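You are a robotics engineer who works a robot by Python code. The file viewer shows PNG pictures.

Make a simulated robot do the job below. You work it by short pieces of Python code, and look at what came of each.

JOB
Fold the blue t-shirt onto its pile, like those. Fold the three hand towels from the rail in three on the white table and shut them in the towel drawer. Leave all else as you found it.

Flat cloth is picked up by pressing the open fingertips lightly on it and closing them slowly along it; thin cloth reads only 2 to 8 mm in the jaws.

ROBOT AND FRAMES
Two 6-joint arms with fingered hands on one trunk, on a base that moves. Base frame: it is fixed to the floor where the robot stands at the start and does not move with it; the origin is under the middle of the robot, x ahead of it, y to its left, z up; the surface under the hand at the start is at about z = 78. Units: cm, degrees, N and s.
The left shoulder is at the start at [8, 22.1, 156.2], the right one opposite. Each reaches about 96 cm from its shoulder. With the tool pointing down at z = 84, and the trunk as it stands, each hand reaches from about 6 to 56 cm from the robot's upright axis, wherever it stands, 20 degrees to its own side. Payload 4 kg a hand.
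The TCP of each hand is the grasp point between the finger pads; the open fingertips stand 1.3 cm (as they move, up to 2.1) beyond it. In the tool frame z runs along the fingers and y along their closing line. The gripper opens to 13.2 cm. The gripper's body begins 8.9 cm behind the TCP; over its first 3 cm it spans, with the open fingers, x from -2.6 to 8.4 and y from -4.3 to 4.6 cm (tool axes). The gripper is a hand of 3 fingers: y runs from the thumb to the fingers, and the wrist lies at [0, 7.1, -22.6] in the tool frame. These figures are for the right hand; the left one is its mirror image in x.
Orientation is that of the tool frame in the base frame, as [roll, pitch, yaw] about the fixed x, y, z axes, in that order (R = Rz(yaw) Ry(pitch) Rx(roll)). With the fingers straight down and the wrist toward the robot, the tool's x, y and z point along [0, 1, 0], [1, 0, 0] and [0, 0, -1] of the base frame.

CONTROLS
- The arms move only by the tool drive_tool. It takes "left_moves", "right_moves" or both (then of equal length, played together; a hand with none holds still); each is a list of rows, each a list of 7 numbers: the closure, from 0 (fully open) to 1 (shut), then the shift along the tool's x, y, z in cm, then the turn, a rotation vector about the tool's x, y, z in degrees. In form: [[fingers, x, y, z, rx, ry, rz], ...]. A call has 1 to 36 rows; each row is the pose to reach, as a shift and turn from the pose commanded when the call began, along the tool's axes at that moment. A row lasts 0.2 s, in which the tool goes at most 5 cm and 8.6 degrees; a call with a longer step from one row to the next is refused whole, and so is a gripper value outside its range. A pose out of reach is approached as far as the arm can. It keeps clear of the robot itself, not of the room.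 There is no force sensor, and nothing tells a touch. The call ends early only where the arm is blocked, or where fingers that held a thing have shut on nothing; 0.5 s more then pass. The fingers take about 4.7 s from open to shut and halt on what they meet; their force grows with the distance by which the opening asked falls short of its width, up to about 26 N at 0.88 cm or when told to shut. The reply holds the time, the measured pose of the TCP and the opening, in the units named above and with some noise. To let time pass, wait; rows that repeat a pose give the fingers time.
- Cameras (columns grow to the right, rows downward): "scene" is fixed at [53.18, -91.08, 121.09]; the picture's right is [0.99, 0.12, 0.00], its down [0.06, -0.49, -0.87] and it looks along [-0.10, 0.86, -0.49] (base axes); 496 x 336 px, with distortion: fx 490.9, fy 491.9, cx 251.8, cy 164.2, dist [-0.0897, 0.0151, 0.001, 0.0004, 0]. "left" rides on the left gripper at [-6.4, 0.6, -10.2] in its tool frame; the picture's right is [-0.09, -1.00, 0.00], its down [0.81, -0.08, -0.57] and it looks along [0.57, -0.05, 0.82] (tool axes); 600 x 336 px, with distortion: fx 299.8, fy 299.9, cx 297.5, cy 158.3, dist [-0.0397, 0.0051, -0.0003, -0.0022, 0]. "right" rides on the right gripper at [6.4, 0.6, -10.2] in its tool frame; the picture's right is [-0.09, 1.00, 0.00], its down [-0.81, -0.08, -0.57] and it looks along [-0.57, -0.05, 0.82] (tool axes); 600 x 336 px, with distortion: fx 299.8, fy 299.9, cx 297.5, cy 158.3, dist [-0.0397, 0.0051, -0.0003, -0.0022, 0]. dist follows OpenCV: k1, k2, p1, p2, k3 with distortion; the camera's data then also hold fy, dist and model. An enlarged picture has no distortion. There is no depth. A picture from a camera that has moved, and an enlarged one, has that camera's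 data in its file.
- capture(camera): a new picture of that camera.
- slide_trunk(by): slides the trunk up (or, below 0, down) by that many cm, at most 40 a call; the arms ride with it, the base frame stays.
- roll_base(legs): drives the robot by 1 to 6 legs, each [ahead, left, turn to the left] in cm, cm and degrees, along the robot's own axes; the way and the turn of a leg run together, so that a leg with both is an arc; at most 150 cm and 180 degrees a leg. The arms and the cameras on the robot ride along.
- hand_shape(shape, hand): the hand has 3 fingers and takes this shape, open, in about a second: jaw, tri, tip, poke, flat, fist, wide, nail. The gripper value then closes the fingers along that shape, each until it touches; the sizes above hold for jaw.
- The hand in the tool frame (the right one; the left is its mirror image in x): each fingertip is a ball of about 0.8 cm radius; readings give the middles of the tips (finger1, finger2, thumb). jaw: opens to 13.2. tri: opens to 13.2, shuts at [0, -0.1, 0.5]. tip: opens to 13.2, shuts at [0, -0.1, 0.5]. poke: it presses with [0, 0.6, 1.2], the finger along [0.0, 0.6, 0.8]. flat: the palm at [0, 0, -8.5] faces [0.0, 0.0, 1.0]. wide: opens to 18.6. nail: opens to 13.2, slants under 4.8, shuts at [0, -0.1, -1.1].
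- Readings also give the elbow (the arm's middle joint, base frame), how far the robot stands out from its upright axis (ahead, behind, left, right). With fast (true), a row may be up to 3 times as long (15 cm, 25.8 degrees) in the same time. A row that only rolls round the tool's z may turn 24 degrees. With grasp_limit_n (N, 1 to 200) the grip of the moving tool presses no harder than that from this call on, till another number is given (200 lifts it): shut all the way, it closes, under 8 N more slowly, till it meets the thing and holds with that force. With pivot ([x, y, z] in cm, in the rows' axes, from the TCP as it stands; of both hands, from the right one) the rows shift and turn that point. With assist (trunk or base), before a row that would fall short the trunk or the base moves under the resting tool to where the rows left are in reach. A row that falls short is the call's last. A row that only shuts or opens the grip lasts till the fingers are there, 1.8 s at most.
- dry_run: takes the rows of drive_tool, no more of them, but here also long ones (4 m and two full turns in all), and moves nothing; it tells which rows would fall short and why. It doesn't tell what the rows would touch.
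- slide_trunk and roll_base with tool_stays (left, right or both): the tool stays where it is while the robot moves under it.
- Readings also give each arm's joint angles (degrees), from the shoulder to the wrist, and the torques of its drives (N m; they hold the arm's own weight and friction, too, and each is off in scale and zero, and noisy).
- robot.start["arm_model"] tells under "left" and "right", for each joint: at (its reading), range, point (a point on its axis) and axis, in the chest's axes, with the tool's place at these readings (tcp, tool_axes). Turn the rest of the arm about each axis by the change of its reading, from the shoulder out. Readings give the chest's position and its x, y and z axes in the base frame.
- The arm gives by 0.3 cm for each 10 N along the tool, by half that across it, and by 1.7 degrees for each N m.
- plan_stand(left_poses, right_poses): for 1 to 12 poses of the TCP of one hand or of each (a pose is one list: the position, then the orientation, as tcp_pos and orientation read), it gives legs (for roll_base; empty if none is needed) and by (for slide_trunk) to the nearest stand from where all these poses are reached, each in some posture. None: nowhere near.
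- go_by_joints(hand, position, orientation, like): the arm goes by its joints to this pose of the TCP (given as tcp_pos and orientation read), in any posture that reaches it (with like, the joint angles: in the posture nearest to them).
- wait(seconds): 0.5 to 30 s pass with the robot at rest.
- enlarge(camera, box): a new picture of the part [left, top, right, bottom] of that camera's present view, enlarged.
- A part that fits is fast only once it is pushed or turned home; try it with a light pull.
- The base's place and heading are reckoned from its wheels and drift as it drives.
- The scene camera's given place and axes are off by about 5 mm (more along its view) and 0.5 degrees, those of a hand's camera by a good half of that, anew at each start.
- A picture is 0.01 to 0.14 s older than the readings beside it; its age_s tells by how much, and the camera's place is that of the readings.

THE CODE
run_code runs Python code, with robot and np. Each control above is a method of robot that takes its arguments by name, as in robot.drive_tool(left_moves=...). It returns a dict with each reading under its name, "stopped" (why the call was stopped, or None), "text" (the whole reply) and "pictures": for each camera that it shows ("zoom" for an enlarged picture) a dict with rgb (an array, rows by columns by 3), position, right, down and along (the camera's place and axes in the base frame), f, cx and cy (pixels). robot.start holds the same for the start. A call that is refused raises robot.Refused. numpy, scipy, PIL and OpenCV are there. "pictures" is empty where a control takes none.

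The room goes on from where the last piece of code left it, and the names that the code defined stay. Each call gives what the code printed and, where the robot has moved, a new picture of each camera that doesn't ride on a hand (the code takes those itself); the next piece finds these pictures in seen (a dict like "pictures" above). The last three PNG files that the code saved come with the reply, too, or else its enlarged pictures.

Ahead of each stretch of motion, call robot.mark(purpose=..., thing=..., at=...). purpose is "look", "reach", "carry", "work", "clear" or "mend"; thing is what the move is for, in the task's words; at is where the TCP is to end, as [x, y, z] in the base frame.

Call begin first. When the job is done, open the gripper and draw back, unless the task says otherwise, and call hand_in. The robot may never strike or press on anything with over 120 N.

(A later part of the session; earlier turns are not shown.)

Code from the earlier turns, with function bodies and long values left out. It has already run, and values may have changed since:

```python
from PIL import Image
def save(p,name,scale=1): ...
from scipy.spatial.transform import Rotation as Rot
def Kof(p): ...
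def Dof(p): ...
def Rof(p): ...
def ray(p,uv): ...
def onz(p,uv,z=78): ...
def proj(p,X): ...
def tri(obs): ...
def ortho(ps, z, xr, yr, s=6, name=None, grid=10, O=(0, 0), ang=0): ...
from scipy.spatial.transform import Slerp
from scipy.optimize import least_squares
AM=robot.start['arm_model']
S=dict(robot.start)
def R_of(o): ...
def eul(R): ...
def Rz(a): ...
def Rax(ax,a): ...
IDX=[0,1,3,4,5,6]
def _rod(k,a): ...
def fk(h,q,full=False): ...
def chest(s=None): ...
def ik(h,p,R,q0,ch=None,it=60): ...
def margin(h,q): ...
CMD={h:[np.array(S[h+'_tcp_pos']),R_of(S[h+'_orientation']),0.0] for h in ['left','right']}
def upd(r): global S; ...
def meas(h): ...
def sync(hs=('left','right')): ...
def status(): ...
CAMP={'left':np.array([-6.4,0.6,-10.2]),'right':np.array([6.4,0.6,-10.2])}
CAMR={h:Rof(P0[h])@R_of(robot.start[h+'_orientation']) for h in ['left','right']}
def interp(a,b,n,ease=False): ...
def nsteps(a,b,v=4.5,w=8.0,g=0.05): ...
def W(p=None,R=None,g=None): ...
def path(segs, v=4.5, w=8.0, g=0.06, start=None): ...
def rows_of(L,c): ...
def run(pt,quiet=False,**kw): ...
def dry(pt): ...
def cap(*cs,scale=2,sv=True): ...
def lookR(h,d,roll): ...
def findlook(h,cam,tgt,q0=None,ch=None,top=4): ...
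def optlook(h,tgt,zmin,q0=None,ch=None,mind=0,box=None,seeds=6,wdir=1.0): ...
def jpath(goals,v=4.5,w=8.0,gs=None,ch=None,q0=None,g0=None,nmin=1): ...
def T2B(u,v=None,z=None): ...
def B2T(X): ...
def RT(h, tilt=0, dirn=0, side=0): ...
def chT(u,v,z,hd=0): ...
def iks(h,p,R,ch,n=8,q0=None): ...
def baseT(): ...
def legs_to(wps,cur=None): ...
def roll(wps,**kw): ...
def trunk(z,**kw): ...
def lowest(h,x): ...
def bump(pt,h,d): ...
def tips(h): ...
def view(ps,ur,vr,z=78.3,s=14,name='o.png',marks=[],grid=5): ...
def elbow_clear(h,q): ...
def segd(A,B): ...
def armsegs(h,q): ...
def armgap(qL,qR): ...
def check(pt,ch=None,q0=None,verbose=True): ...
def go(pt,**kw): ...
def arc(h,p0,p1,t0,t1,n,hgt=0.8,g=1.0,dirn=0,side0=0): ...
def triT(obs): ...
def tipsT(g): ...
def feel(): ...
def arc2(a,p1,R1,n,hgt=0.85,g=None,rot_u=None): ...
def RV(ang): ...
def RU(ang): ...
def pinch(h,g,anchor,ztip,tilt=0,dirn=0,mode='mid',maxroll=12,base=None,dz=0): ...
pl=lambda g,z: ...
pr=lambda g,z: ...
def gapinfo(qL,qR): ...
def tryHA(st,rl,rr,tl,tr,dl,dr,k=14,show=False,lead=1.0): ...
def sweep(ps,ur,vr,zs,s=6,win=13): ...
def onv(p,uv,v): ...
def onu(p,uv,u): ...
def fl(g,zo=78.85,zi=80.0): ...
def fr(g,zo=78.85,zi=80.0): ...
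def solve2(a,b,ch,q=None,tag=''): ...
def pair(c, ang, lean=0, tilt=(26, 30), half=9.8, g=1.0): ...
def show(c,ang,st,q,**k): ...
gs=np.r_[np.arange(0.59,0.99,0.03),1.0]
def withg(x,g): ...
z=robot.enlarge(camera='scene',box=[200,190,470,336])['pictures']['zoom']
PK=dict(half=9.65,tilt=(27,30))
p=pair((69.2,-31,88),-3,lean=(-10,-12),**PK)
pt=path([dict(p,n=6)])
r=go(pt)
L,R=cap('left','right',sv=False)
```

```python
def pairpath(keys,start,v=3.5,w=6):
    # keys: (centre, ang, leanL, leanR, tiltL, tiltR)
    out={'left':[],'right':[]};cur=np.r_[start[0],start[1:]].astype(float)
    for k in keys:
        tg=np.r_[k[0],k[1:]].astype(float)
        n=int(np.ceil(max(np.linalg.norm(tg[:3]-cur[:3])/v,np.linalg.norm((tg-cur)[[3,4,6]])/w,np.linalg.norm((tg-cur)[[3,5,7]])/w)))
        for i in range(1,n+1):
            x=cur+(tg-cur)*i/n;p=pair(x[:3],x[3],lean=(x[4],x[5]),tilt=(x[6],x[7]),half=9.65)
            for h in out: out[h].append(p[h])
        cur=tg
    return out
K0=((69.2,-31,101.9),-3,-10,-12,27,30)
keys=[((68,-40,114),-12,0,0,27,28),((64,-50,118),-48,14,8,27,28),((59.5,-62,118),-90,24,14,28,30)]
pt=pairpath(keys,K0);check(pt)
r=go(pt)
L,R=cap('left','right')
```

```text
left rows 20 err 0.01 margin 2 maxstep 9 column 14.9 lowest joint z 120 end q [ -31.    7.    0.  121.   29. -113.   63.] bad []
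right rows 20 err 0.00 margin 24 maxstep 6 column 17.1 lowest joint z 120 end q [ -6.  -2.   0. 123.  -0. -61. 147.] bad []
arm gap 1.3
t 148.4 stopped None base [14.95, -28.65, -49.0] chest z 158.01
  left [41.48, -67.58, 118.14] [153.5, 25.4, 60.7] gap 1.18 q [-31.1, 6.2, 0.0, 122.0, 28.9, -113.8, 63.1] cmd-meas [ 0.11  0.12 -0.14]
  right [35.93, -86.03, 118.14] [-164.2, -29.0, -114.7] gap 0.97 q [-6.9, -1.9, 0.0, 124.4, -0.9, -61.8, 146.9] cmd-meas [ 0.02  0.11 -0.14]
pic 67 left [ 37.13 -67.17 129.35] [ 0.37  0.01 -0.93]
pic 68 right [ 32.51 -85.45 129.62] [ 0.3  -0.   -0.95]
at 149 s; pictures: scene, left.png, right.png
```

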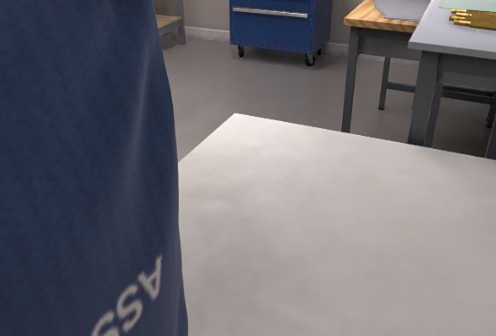

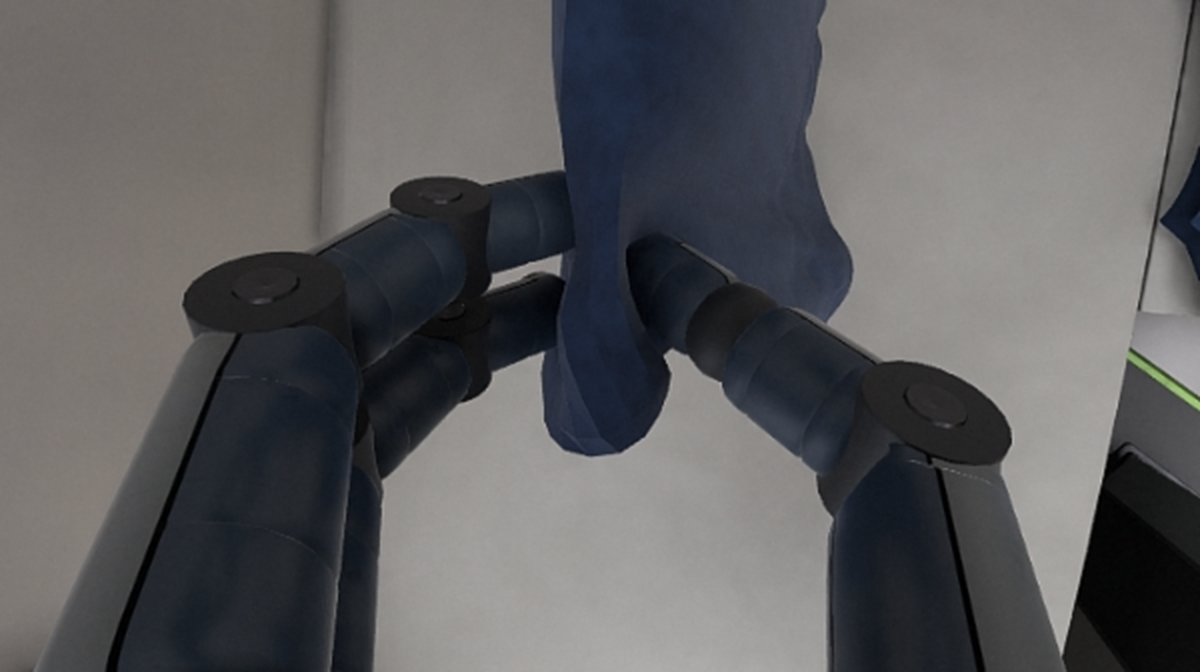

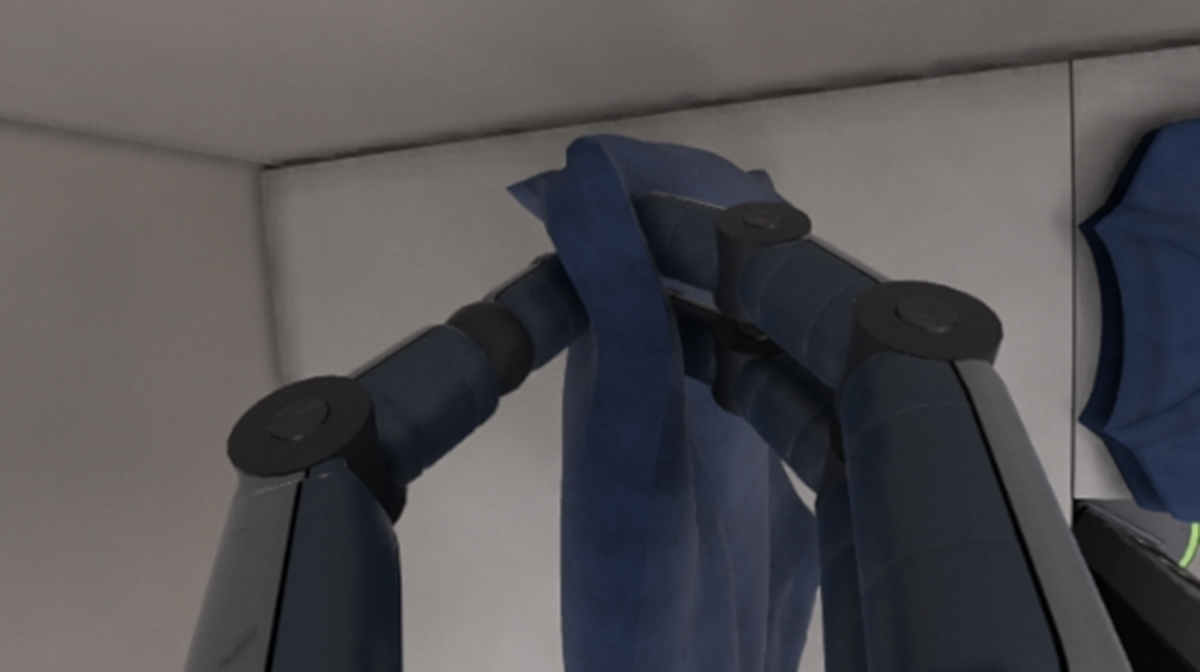

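```python
r=roll([(5,-22.5,-32)])
if not r['stopped']: r=roll([(-20,-22,-35)],tool_stays='both')
L,R=cap('left','right')
o1=view([L],(-25,50),(-90,-40),z=81.5,s=10,name=None);o2=view([R],(-25,50),(-90,-40),z=81.5,s=10,name=None)
Image.fromarray(np.hstack([o1,o2])).save('o.png');print(B2T(meas('left')[0]),B2T(meas('right')[0]))
```

```text
legs [[-15.3, -8.9, 0.0]]
t 151.9 stopped None base [-2.07, -23.23, -49.3] chest z 158.01
  left [24.92, -61.9, 118.07] [153.6, 25.4, 60.7] gap 1.18 q [-31.0, 6.1, 0.0, 122.1, 29.0, -113.8, 63.1] cmd-meas [0. 0. 0.]
  right [19.27, -80.37, 118.11] [-164.3, -29.0, -114.9] gap 0.94 q [-7.0, -2.0, 0.0, 124.4, -1.0, -61.8, 147.0] cmd-meas [0. 0. 0.]
baseT [  4.81 -22.82 -32.3 ]
legs [[-21.1, -13.1, -2.7]]
t 154.2 stopped None base [-6.18, -21.5, -49.7] chest z 158.01
  left [24.82, -61.9, 118.06] [153.6, 25.4, 60.7] gap 1.18 q [-24.6, 9.0, 0.0, 118.3, 30.6, -115.4, 58.1] cmd-meas [0. 0. 0.]
  right [19.16, -80.34, 118.18] [-164.3, -29.0, -114.9] gap 0.94 q [-10.5, 4.5, 0.0, 117.1, -3.9, -61.1, 149.9] cmd-meas [0. 0. 0.]
baseT [  0.38 -22.37 -32.7 ]
pic 69 left [ 20.54 -61.58 129.23] [ 0.37  0.01 -0.93]
pic 70 right [ 15.81 -79.85 129.64] [ 0.3  -0.   -0.95]
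[ 41.83 -51.94 118.06] [ 41.81 -71.23 118.18]
at 155 s; pictures: scene, left.png, right.png, o.png
```

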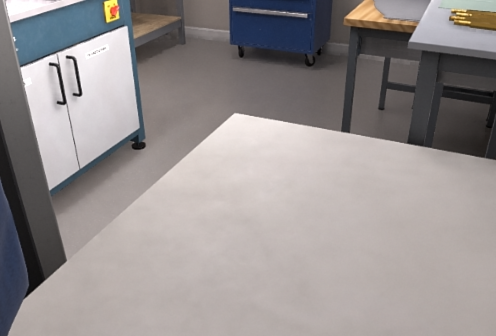

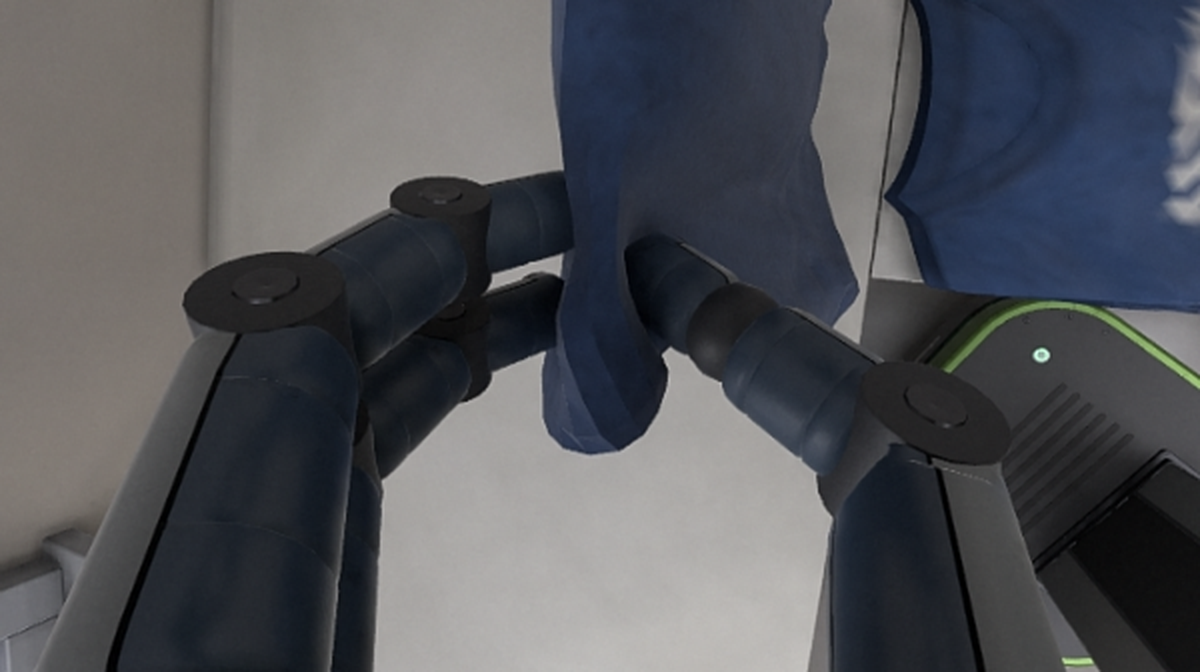

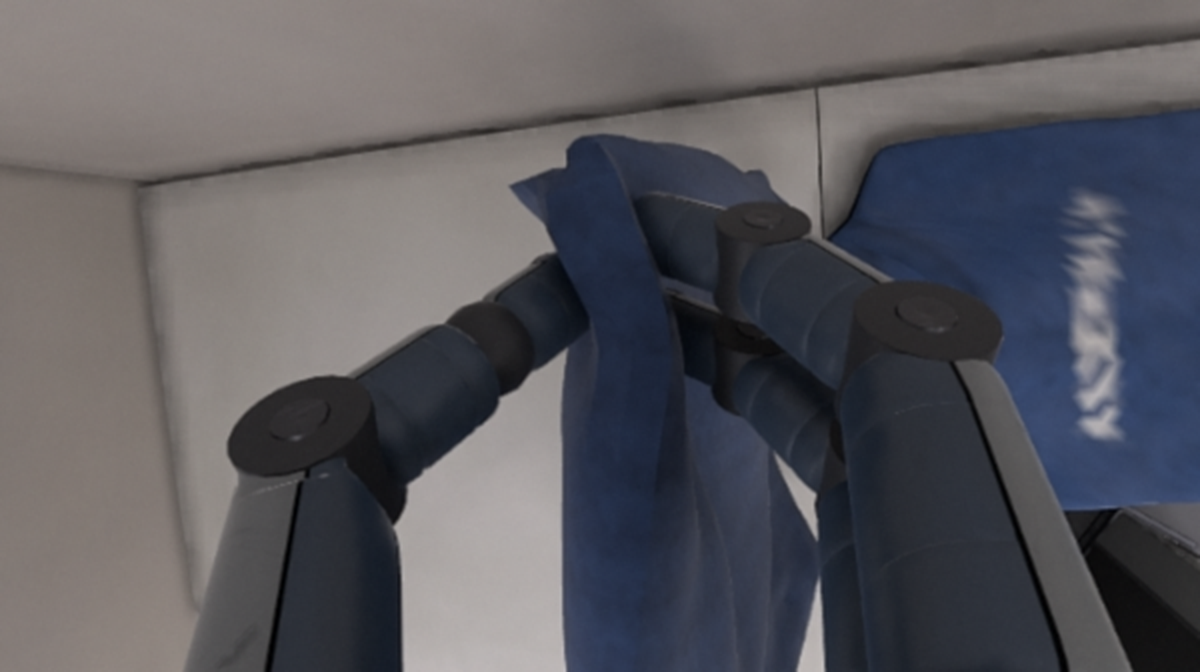

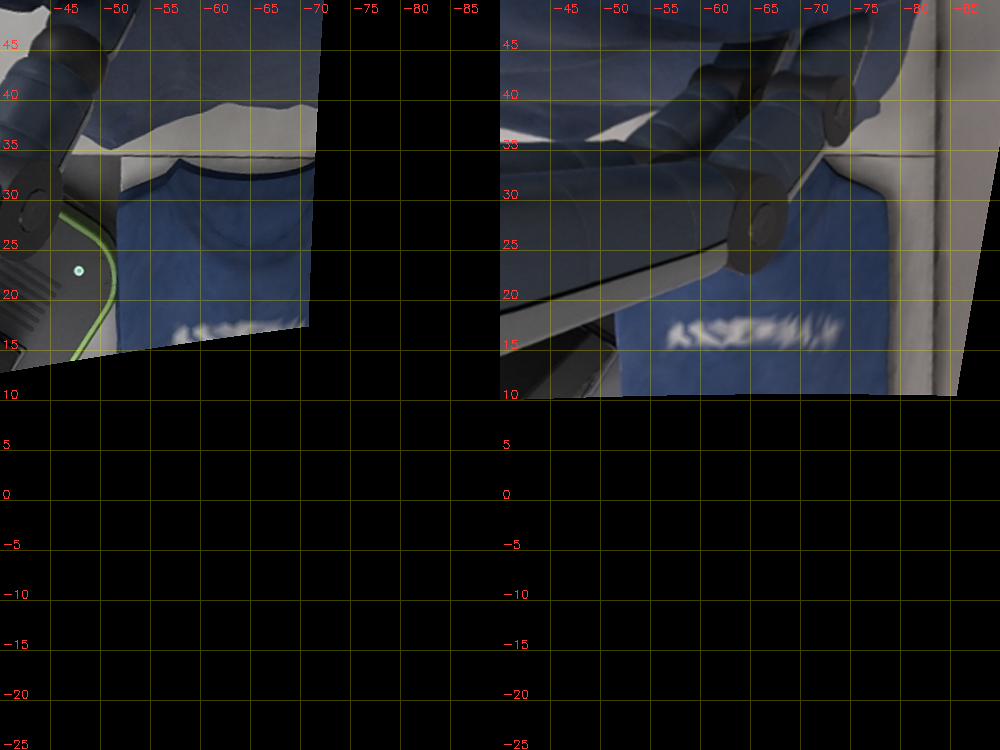

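```python
print([l for l in r['text'].split('\n') if not l.startswith(('left_','right_'))])
K0=((41.8,-61.6,118.1),-90,24,14,28,30)
K1=((39,-65.3,115.5),-90,36,22,28,31)
pt=pairpath([K1],K0,v=1.5,w=4);c=check(pt);q={h:c[h][3] for h in pt}
for st in [(0,-20,158,-33),(-7,-18.5,158,-35),(-14,-18.5,158,-37),(-22,-19,158,-38)]:
    q=solve2(pt['left'][-1],pt['right'][-1],chT(*st),q,str(st))
def laykeys(u0,z0,u1,z1,n,l0,l1,ex=1.35):
    ks=[]
    for i in range(1,n+1):
        an=np.pi/2*i/n;x=np.sin(an)**(2/ex);y=np.cos(an)**(2/ex) if i<n else 0
        w=(x+1-y)/2
        ks.append(((u0+(u1-u0)*x,-65.3,z1+(z0-z1)*y),-90,l0[0]+(l1[0]-l0[0])*w,l0[1]+(l1[1]-l0[1])*w,28+4*w,31+4*w))
    return ks
LK=[((37.5,-65.3,113),-90,36,22,28,31)]+laykeys(37.5,113,2.3,84.3,8,(36,22),(48,28))
lp=pairpath(LK,K1,v=2.5);check(lp,chT(-22,-19,158,-38),q);print([np.round(k[0],1).tolist() for k in LK])
```

```text
['t: 154.2', 'trunk travel left (down, up): [-83.3, 0.7]', 'robot x, y, heading: [-6.18, -21.5, -49.7]', 'stands out: [65.0, 29.0, 32.0, 30.0]', 'chest position: [-6.12, -21.91, 158.01]', 'chest axes: [[0.6466, -0.7629, -0.0018], [0.7629, 0.6466, 0.0006], [0.0007, -0.0017, 1.0]]', 'cut short: leg 1']
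left rows 4 err 0.00 margin 3 maxstep 4 column 17.3 lowest joint z 121 end q [ -36.    7.    0.  114.   14. -103.   57.] bad []
right rows 4 err 0.00 margin 24 maxstep 4 column 17.1 lowest joint z 120 end q [ -2.  -2.   0. 116.   8. -46. 142.] bad []
arm gap 2.2
(0, -20, 158, -33) [ -37.   10.    0.  111.   14. -102.   58.] 0.0 col 17 [  0.   0.   0. 113.  11. -46. 139.] 0.0 col 17 (np.float64(2.2), 'cam', 'hand')
(-7, -18.5, 158, -35) [ -27.   15.    0.  104.   16. -102.   51.] 0.0 col 17 [ -5.  11.   0. 100.   6. -43. 143.] 0.0 col 17 (np.float64(2.2), 'cam', 'hand')
(-14, -18.5, 158, -37) [ -18.   19.    0.   98.   18. -103.   44.] 0.0 col 17 [-11.  22.   0.  85.   1. -38. 148.] 0.0 col 17 (np.float64(2.2), 'cam', 'hand')
(-22, -19, 158, -38) [  -9.   25.    0.   89.   20. -102.   36.] 0.0 col 17 [-16.  35.   0.  64.  -6. -30. 156.] 0.0 col 17 (np.float64(2.2), 'cam', 'hand')
left rows 26 err 0.00 margin 15 maxstep 5 column 17.3 lowest joint z 102 end q [-60.   7.   0.  56.  -9. -40.  81.] bad []
right rows 26 err 0.02 margin 16 maxstep 16 column 16.1 lowest joint z 97 end q [ 12.  -4.   0.  58. 129. -30.   9.] bad []
arm gap 1.4
[[37.5, -65.3, 113.0], [34.4, -65.3, 112.2], [29.0, -65.3, 109.8], [22.8, -65.3, 106.1], [16.4, -65.3, 101.5], [10.7, -65.3, 96.3], [6.2, -65.3, 91.2], [3.3, -65.3, 86.8], [2.3, -65.3, 84.3]]
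at 155 s; pictures: none, as the robot has not moved
```

```python
for z in (86,88,90): print(z,B2T(onz(R,[[255,94],[381,86],[409,287]],z)).round(1).tolist(),B2T(onz(L,[[429,145],[408,60]],z)).round(1).tolist())
r=go(pt)
if r is not None: r=roll([(-3,-18.5,-34),(-22,-19,-38)],tool_stays='both')
L,R=cap('left','right');print(B2T(meas('left')[0]),B2T(meas('right')[0]))
```

```text
86 [[57.5, -78.2, 86.0], [38.6, -77.1, 86.0], [36.2, -48.0, 86.0]] [[35.3, -51.2, 86.0], [39.2, -62.2, 86.0]]
88 [[56.6, -77.9, 88.0], [38.6, -76.9, 88.0], [36.3, -49.1, 88.0]] [[35.4, -51.3, 88.0], [39.1, -61.8, 88.0]]
90 [[55.8, -77.6, 90.0], [38.6, -76.6, 90.0], [36.4, -50.2, 90.0]] [[35.5, -51.3, 90.0], [39.1, -61.3, 90.0]]
t 157.0 stopped None base [-6.19, -21.5, -49.7] chest z 158.01
  left [21.04, -64.61, 115.44] [140.5, 22.2, 55.6] gap 1.19 q [-36.6, 6.4, 0.0, 115.1, 14.3, -103.4, 57.3] cmd-meas [-0.01 -0.01  0.06]
  right [15.32, -83.13, 115.46] [-154.7, -28.6, -119.7] gap 0.94 q [-2.0, -2.8, 0.0, 116.8, 7.2, -45.8, 142.0] cmd-meas [0.06 0.05 0.04]
legs [[-4.9, 1.4, -1.3], [-15.1, -11.6, -4.0]]
t 163.3 stopped None base [-26.53, -12.07, -55.1] chest z 158.01
  left [21.38, -64.74, 115.47] [140.6, 22.3, 55.3] gap 1.19 q [-9.5, 24.2, 0.0, 90.0, 20.0, -102.2, 36.1] cmd-meas [0. 0. 0.]
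  right [15.79, -83.21, 115.43] [-155.0, -28.5, -119.9] gap 0.94 q [-16.4, 34.1, 0.0, 65.5, -6.9, -31.4, 156.3] cmd-meas [0. 0. 0.]
baseT [-21.84 -19.3  -38.1 ]
pic 71 left [ 14.88 -63.72 125.49] [ 0.55 -0.04 -0.83]
pic 72 right [ 10.92 -82.05 126.31] [ 0.42 -0.06 -0.91]
[ 39.37 -55.66 115.47] [ 39.43 -74.96 115.43]
at 164 s; pictures: scene, left.png, right.png
```

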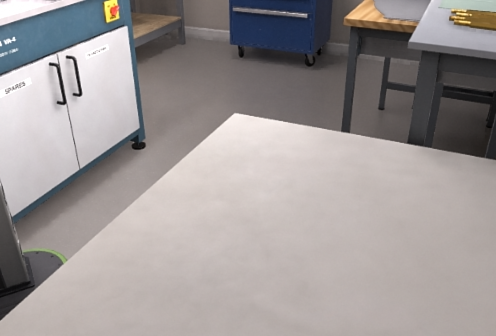

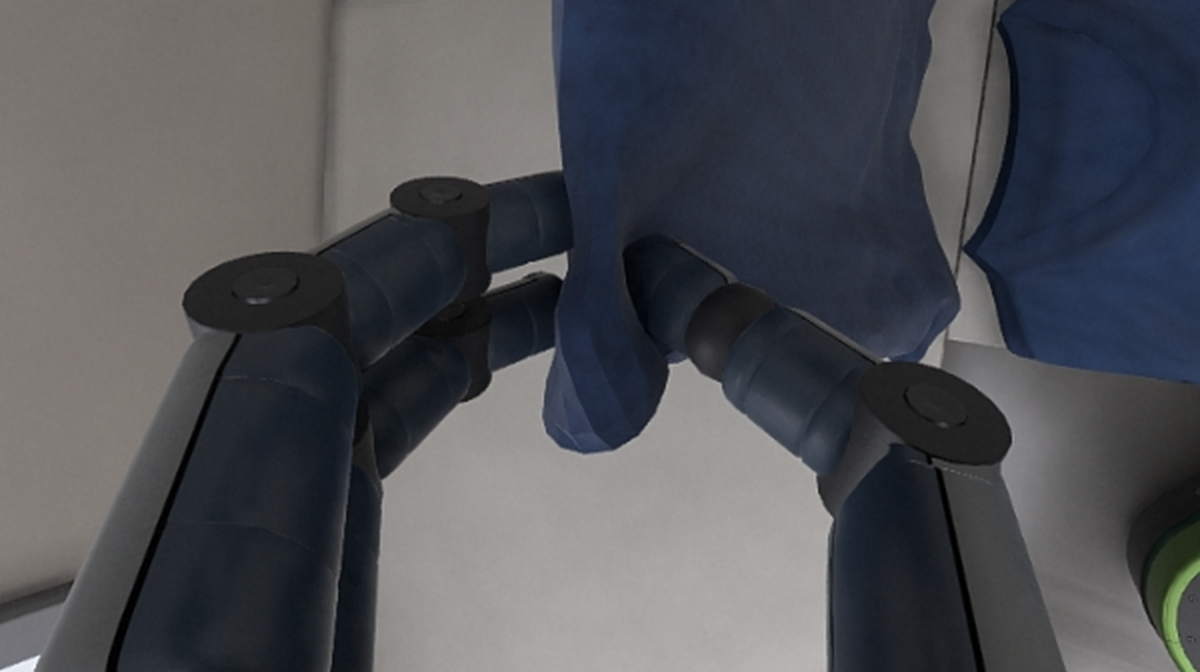

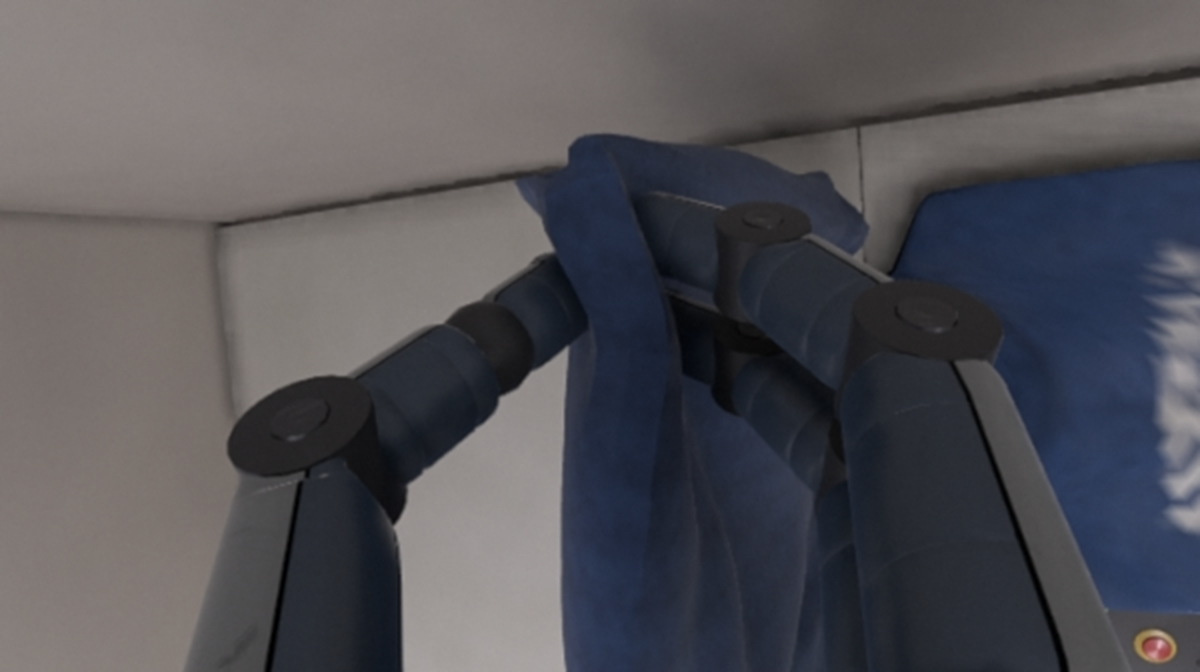

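```python
print('collar',B2T(onz(L,[[482,124],[498,9]],78.8)),'seam',B2T(onz(R,[[429,63]],78)),B2T(onz(L,[[475,171]],78)),'side',B2T(onz(R,[[520,87],[590,80]],81.5)))
K1=((39.4,-65.3,115.45),-90,36,22,28,31)
LK=[((37.5,-65.3,111),-90,36,22,28,31)]+laykeys(37.5,111,3.5,85.5,8,(36,22),(48,28),ex=1.3)
lp=pairpath(LK,K1,v=2.2);check(lp)
r=go(lp)
L,R=cap('left','right')
o1=view([L],(-15,50),(-90,-40),z=83.5,s=10,name=None);o2=view([R],(-15,50),(-90,-40),z=83.5,s=10,name=None)
Image.fromarray(np.hstack([o1,o2])).save('o.png')
```

```text
collar [[ 34.11 -58.39  78.8 ]
 [ 34.01 -73.24  78.8 ]] seam [[ 34.37 -84.5   78.  ]] [[ 34.15 -51.93  78.  ]] side [[ 24.11 -79.21  81.5 ]
 [ 17.17 -79.09  81.5 ]]
left rows 28 err 0.00 margin 15 maxstep 4 column 17.3 lowest joint z 104 end q [-59.   6.   0.  59.  -9. -42.  79.] bad []
right rows 28 err 0.02 margin 17 maxstep 15 column 16.5 lowest joint z 99 end q [ 12.  -5.   0.  62. 126. -28.  13.] bad []
arm gap 1.4
t 170.2 stopped None base [-26.53, -12.07, -55.1] chest z 158.01
  left [-13.0, -54.32, 85.48] [127.4, 20.6, 48.3] gap 1.2 q [-58.7, 5.8, 0.0, 60.0, -8.6, -42.6, 79.4] cmd-meas [0.08 0.08 0.02]
  right [-18.63, -72.71, 85.54] [-147.3, -30.3, -124.8] gap 0.94 q [11.6, -5.6, 0.0, 63.0, 125.2, -27.4, 13.9] cmd-meas [ 0.06  0.01 -0.04]
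pic 73 left [-21.17 -51.93  93.95] [ 0.69 -0.15 -0.71]
pic 74 right [-24.36 -70.45  95.83] [ 0.49 -0.15 -0.86]
at 170 s; pictures: scene, left.png, right.png, o.png
```

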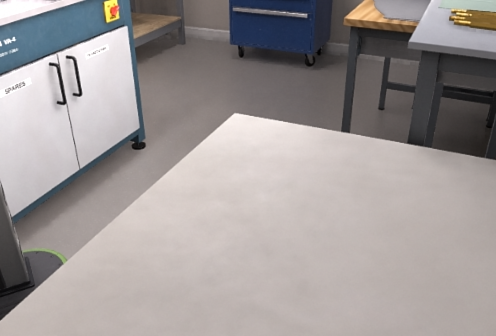

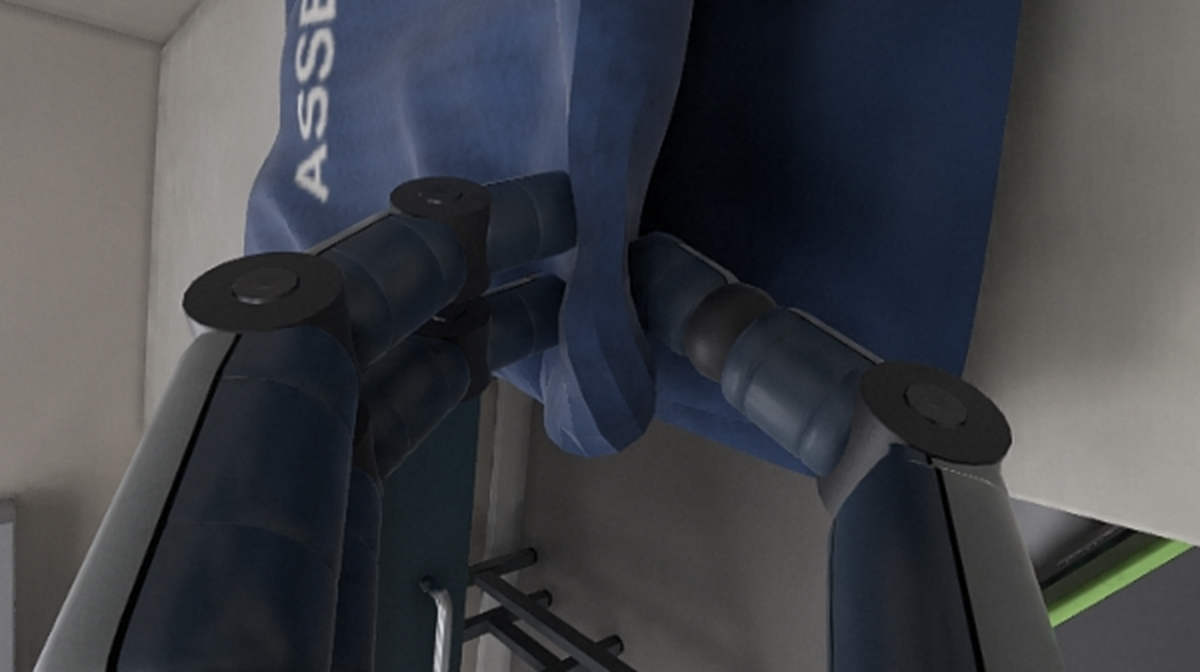

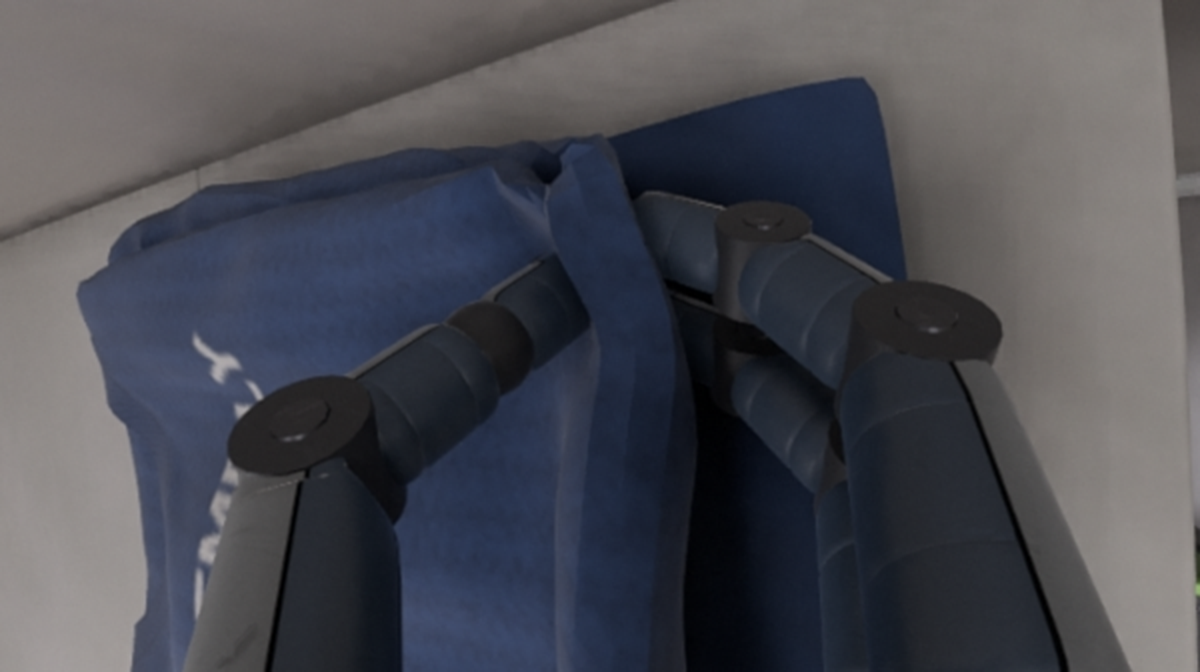

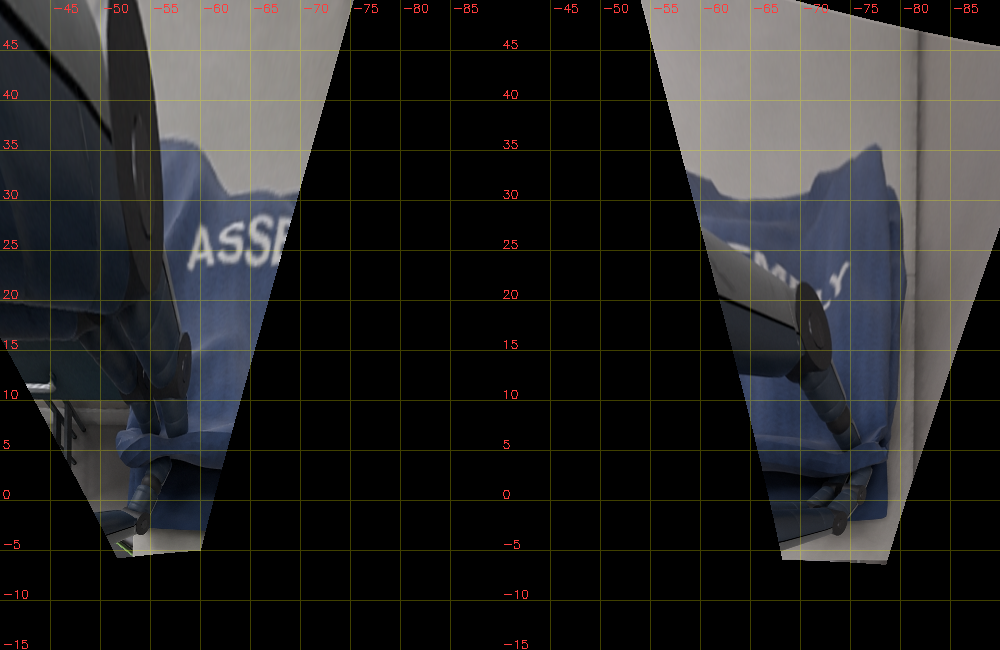

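```python
K2=LK[-1];print(K2)
K3=((1.3,-65.5,84.2),-90,56,38,32,37)
lp=pairpath([K3],K2,v=0.8,w=3)
def railgap(h,x):
    p,R,g=x;pts=[(p+R@np.array([s*6.6 ,0.6,-10.4]),2.8) for s in [1 if h=='right' else -1]]+[(p+R@np.array([0,0,-11]),4.8),(p+R@np.array([0,3.5,-17]),5.5),(p+R@np.array([0,7.1,-22.6]),7)]
    rl=np.r_[np.linspace([-9.5,-78.5,98.6],[-60,-78.5,98.6],40),np.linspace([-9.5,-78.5,98.6],[-9.5,-85,98.6],6)]
    return min(np.linalg.norm(rl-B2T(c),axis=1).min()-r_-1.2 for c,r_ in pts)
e={h:lp[h][-1] for h in lp}
def sh(x,d,g=None,R=None): return [x[0]+T2B(*d),x[1] if R is None else R,x[2] if g is None else g]
rel=path([{'left':sh(e['left'],(-0.8,0,0.3),0.78),'right':sh(e['right'],(-0.8,0,0.3),0.78),'n':6},
          {'left':sh(e['left'],(-5,0.5,1.6),0.72),'right':sh(e['right'],(-4.6,1.5,1.8),0.72),'n':4},
          {'left':sh(e['left'],(-7,10,10),0.6),'right':sh(e['right'],(-5,11,10),0.6),'n':4}],start=e)
full={h:lp[h]+rel[h] for h in lp};check(full);print([round(railgap('right',x),1) for x in full['right']]);print([round(lowest(h,x),1) for h in full for x in full[h]])
```

```text
((np.float64(3.5), -65.3, 85.5), -90, np.float64(48.0), np.float64(28.0), np.float64(32.0), np.float64(35.0))
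left rows 18 err 0.02 margin 25 maxstep 12 column 15.7 lowest joint z 101 end q [-82.  -8.   0.  88. -23. -66. 103.] bad []
right rows 18 err 0.01 margin 25 maxstep 9 column 6.5 lowest joint z 94 end q [  9. -30.   0.  92. 139. -30.   7.] bad []
arm gap -1.0
[np.float64(3.7), np.float64(3.4), np.float64(3.2), np.float64(3.2), np.float64(3.2), np.float64(3.1), np.float64(3.0), np.float64(2.9), np.float64(2.8), np.float64(2.8), np.float64(2.5), np.float64(2.5), np.float64(2.6), np.float64(2.7), np.float64(4.3), np.float64(6.6), np.float64(9.3), np.float64(12.1)]
[np.float64(83.2), np.float64(82.6), np.float64(82.1), np.float64(81.5), np.float64(81.5), np.float64(81.6), np.float64(81.6), np.float64(81.7), np.float64(81.7), np.float64(81.6), np.float64(81.9), np.float64(82.1), np.float64(82.4), np.float64(82.6), np.float64(84.5), np.float64(86.5), np.float64(88.4), np.float64(90.3), np.float64(83.0), np.float64(82.7), np.float64(82.4), np.float64(82.0), np.float64(81.9), np.float64(81.8), np.float64(81.7), np.float64(81.6), np.float64(81.5), np.float64(81.4), np.float64(81.7), np.float64(82.1), np.float64(82.4), np.float64(82.7), np.float64(84.6), np.float64(86.5), np.float64(88.5), np.float64(90.4)]
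at 170 s; pictures: none, as the robot has not moved
```

```python
up=pair((2,-62,101),-90,lean=(32,18),tilt=(30,36),half=11.5,g=0.4)
rel=path([{'left':sh(e['left'],(-0.8,0,0.3),0.78),'right':sh(e['right'],(-0.8,0,0.3),0.78),'n':6},
          {'left':sh(e['left'],(-5,0.5,1.6),0.72),'right':sh(e['right'],(-4.6,1.5,1.8),0.72),'n':4},
          {'left':sh(e['left'],(-5,3,8),0.62,Slerp([0,1],Rot.from_matrix([e['left'][1],up['left'][1]]))(0.5).as_matrix()),'right':sh(e['right'],(-4,3,8),0.62,Slerp([0,1],Rot.from_matrix([e['right'][1],up['right'][1]]))(0.7).as_matrix()),'n':4},dict(up,n=5)],start=e)
full={h:lp[h]+rel[h] for h in lp};check(full);print(min(railgap('right',x) for x in full['right']))
r=go({h:full[h][:len(lp[h])] for h in lp})
robot.mark(purpose='clear',thing='blue t-shirt',at=list(map(float,up['right'][0])))
r=go(rel)
L,R=cap('left','right')
o1=view([L],(-15,50),(-90,-40),z=84,s=10,name=None);o2=view([R],(-15,50),(-90,-40),z=84,s=10,name=None)
Image.fromarray(np.hstack([o1,o2])).save('o.png')
```

```text
left rows 23 err 0.02 margin 35 maxstep 10 column 16.5 lowest joint z 101 end q [-53.  -8.   0. 106.  11. -75.  72.] bad []
right rows 23 err 0.01 margin 25 maxstep 13 column 8.9 lowest joint z 94 end q [  7. -17.   0. 105.  35. -26. 104.] bad []
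arm gap -0.2
2.307831597493193
t 171.8 stopped None base [-26.53, -12.07, -55.1] chest z 158.01
  left [-15.18, -53.92, 84.18] [119.9, 17.1, 45.9] gap 1.2 q [-65.5, 11.6, 0.0, 46.6, -25.1, -39.6, 96.3] cmd-meas [0.09 0.13 0.02]
  right [-20.82, -72.28, 84.27] [-135.8, -28.4, -131.8] gap 0.9 q [17.9, -3.1, 0.0, 50.0, 138.4, -45.5, 0.5] cmd-meas [ 0.09  0.03 -0.07]
t 176.7 stopped None base [-26.53, -12.07, -55.1] chest z 158.01
  left [-12.95, -48.93, 100.99] [143.8, 25.1, 55.7] gap 7.8 q [-53.4, -8.8, 0.0, 106.6, 10.7, -74.8, 72.5] cmd-meas [0.1  0.05 0.01]
  right [-19.65, -70.88, 101.01] [-158.1, -34.0, -119.6] gap 7.94 q [7.2, -17.7, 0.0, 105.8, 35.3, -26.2, 103.7] cmd-meas [ 0.07  0.01 -0.01]
pic 75 left [-18.74 -47.67 111.45] [ 0.49 -0.06 -0.87]
pic 76 right [-23.53 -68.92 112.18] [ 0.34 -0.12 -0.93]
at 177 s; pictures: scene, left.png, right.png, o.png
```

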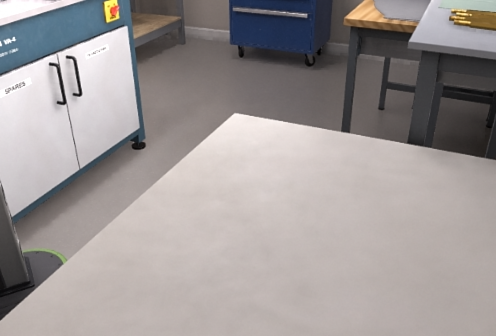

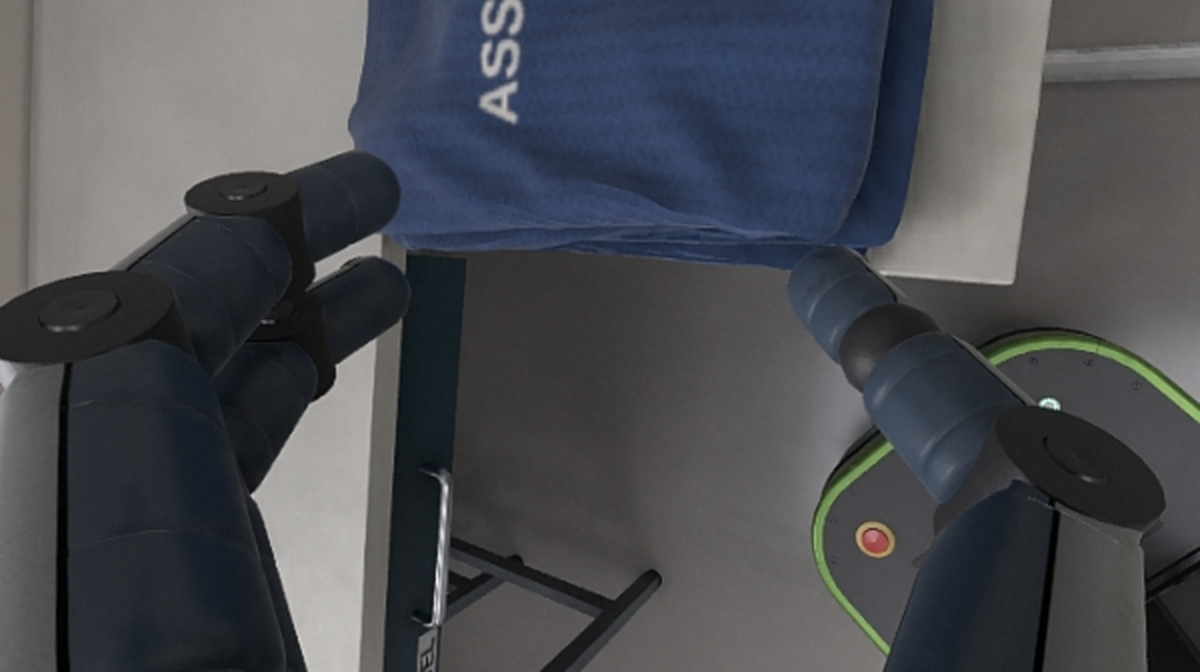

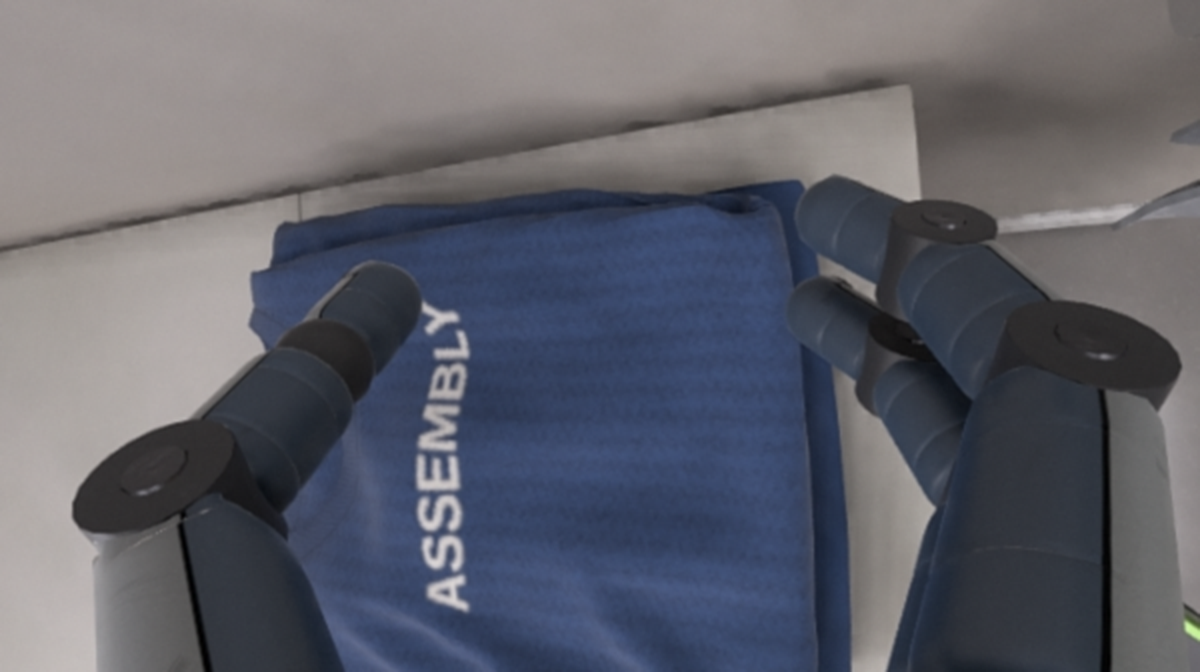

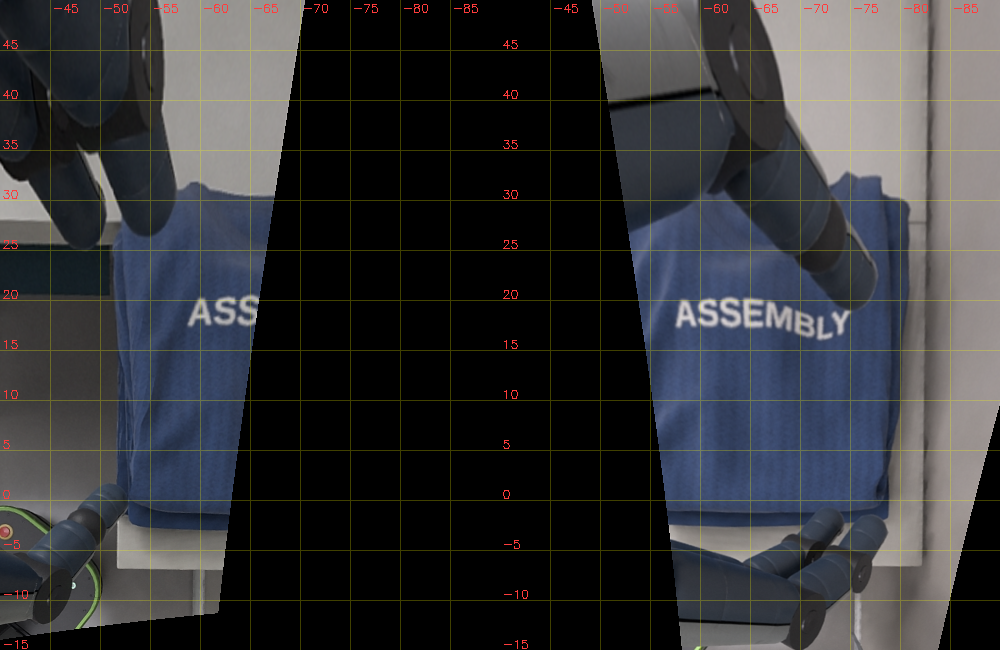

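```python
L7,R7=L,R
print('A',triT([(L7,[239,49]),(R7,[213,295])]),triT([(L7,[258,61]),(R7,[235,305])]))
Z,q=sweep([L7,R7],(-4,36),(-70,-50),np.arange(81,91,0.2))
for i in range(0,Z.shape[0],18): print('%3.0f'%(36-i/6),' '.join('%4.1f'%(Z[i,j]) if q[i,j]>0.5 else '   .' for j in range(0,Z.shape[1],12)))
z=robot.enlarge(camera='left',box=[160,200,330,336])['pictures']['zoom'];save(z,'z1.png',2)
for u in (33,35,37): print(u,'handle',onu(L7,[[222,236],[219,312]],u).round(1).tolist(),'front',onu(L7,[[204,130],[232,130]],u+2).round(1).tolist())
```

```text
A (array([ 18.35, -59.55,  86.18]), array([0.02, 0.02])) (array([ 16.24, -58.35,  85.43]), array([0.04, 0.04]))
 36    . 84.0 90.4 90.4    .    .    .    .    .    .
 33 81.4    . 90.2 90.2 81.2    .    .    .    .    .
 30    .    . 89.4 89.4 85.4    .    . 89.4 81.0    .
 27 81.0 81.2 89.4 89.4 89.6    .    . 89.8 82.2    .
 24 81.0 82.6 89.6 89.6 89.4    . 85.4 84.6 83.6 82.6
 21    . 82.4 81.0 81.6 86.4 83.4 83.4 83.6    .    .
 18    .    . 82.0 85.8 85.8 86.0 86.2 83.2    .    .
 15    . 81.6 81.6    . 85.4 85.8 86.0 86.2 81.0    .
 12    .    .    .    . 85.2 85.4 87.6 87.8 81.0    .
  9    .    .    . 85.2 85.6 85.8 88.2 87.6    .    .
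  6    .    .    .    .    . 85.6 86.8 87.0    .    .
  3    .    .    .    . 87.4 85.0 86.6    .    .    .
  0    .    .    .    . 81.4 81.4 81.4    .    .    .
 -3    .    .    .    . 81.0 81.0 81.0    .    .    .
33 handle [[33.0, -31.2, 71.2], [33.0, -16.2, 70.9]] front [[35.0, -50.3, 74.9], [35.0, -50.6, 67.9]]
35 handle [[35.0, -30.1, 69.0], [35.0, -14.3, 68.7]] front [[37.0, -50.3, 73.0], [37.0, -50.6, 65.7]]
37 handle [[37.0, -29.1, 66.8], [37.0, -12.4, 66.5]] front [[39.0, -50.2, 71.1], [39.0, -50.6, 63.5]]
at 177 s; pictures: z1.png
```

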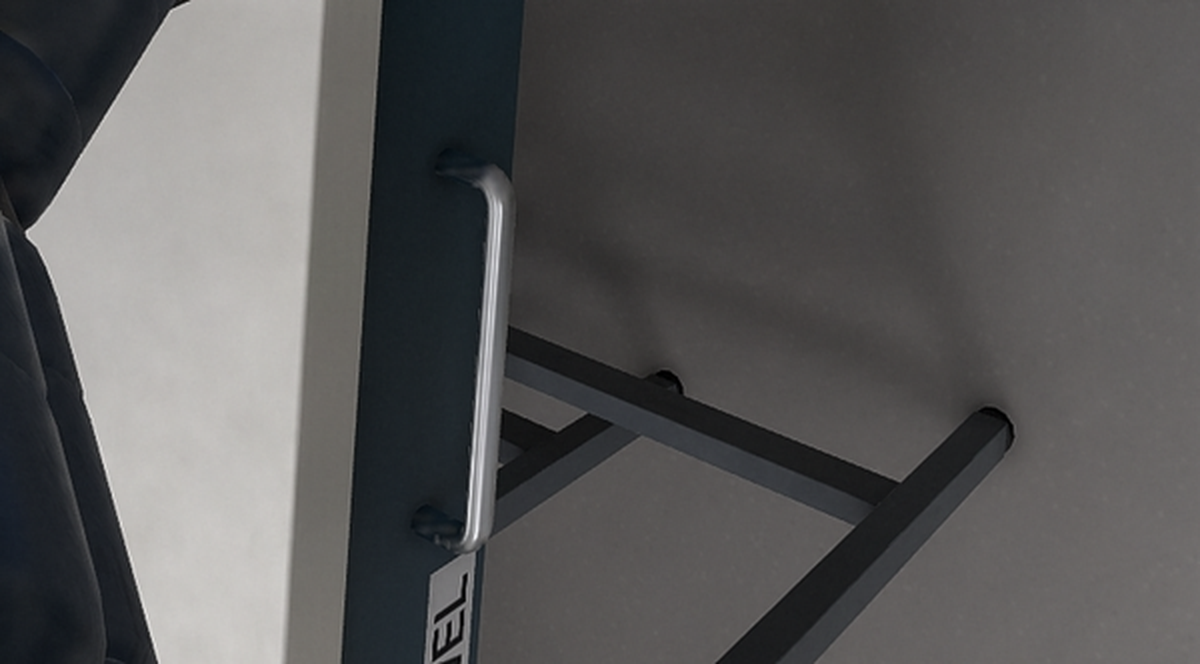

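```python
def optlook2(h,tgt,ctr,rad,q0=None,ch=None,seeds=8,wq=0.25):
    q0=np.array(q0 if q0 is not None else S[h+'_joint angles'],float);cp,cR=ch if ch is not None else chest()
    rg=np.array(AM[h]['range'])[IDX];tgt=T2B(*tgt);ctr=T2B(*ctr)
    def pose(x):
        q=q0.copy();q[IDX]=x;p,R=fk(h,q);return cR@p+cp,cR@R,q
    def f(x):
        p,R,q=pose(x);c=p+R@CAMP[h];al=R@CAMR[h][2];d=tgt-c;d/=np.linalg.norm(d)
        return list((al-d)*150)+[max(0,np.linalg.norm(c-ctr)-rad)*6,max(0,10-elbow_clear(h,q))*8]+list((x-q0[IDX])*np.array([1,1,1,.6,.6,.5])*wq)
    best=None;rs=np.random.RandomState(0)
    for s in range(seeds):
        x0=np.clip(q0[IDX]+(rs.randn(6)*35 if s else 0),rg[:,0]+9,rg[:,1]-9)
        o=least_squares(f,x0,bounds=(rg[:,0]+8,rg[:,1]-8),max_nfev=60)
        if best is None or o.cost<best.cost:best=o
    p,R,q=pose(best.x);R=Rot.from_matrix(R).as_matrix()
    print(h,'tcp',B2T(p),'q',q.round(0),'cam',B2T(p+R@CAMP[h]),'along',B2T(R@CAMR[h][2]),'right',B2T(R@CAMR[h][0]),'wrist',B2T(p+R@[0,7.1,-22.6]))
    return p,R,q
a=optlook2('right',(-52,-78,85),(-25,-38,112),10)
b=optlook2('left',(37,-18,70),(0,-25,105),8)
pt=jpath({'right':a[2],'left':b[2]},gs={'left':0.3,'right':0.3});check(pt);print(min(railgap('right',x) for x in pt['right']))
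print([B2T(x[0]).round(0).tolist() for x in pt['right']])
```

```text
right tcp [-30.03 -54.92 101.07] q [ -4. -58.   0. 130. -14. -75.  53.] cam [-23.29 -46.83 106.93] along [-0.6  -0.65 -0.46] right [ 0.11 -0.64  0.76] wrist [-27.78 -42.15 120.89]
left tcp [  7.55 -29.3   93.76] q [-52. -29.   0. 111.  -4. -82.  63.] cam [ -1.45 -32.03 101.31] along [ 0.75  0.27 -0.61] right [-0.67  0.28 -0.69] wrist [ -2.05 -25.   114.99]
right rows 15 err 0.00 margin 8 maxstep 3 column 8.6 lowest joint z 116 end q [ -4. -58.   0. 130. -14. -75.  53.] bad []
left rows 15 err 0.02 margin 33 maxstep 1 column 17.3 lowest joint z 115 end q [-52. -29.   0. 111.  -4. -82.  63.] bad []
arm gap 4.4
12.195281881870159
[[0.0, -72.0, 100.0], [-2.0, -70.0, 99.0], [-4.0, -68.0, 98.0], [-6.0, -67.0, 98.0], [-8.0, -65.0, 97.0], [-10.0, -64.0, 97.0], [-12.0, -63.0, 97.0], [-14.0, -61.0, 97.0], [-17.0, -60.0, 97.0], [-19.0, -59.0, 97.0], [-21.0, -58.0, 98.0], [-23.0, -57.0, 99.0], [-26.0, -56.0, 99.0], [-28.0, -56.0, 100.0], [-30.0, -55.0, 101.0]]
at 177 s; pictures: none, as the robot has not moved
```

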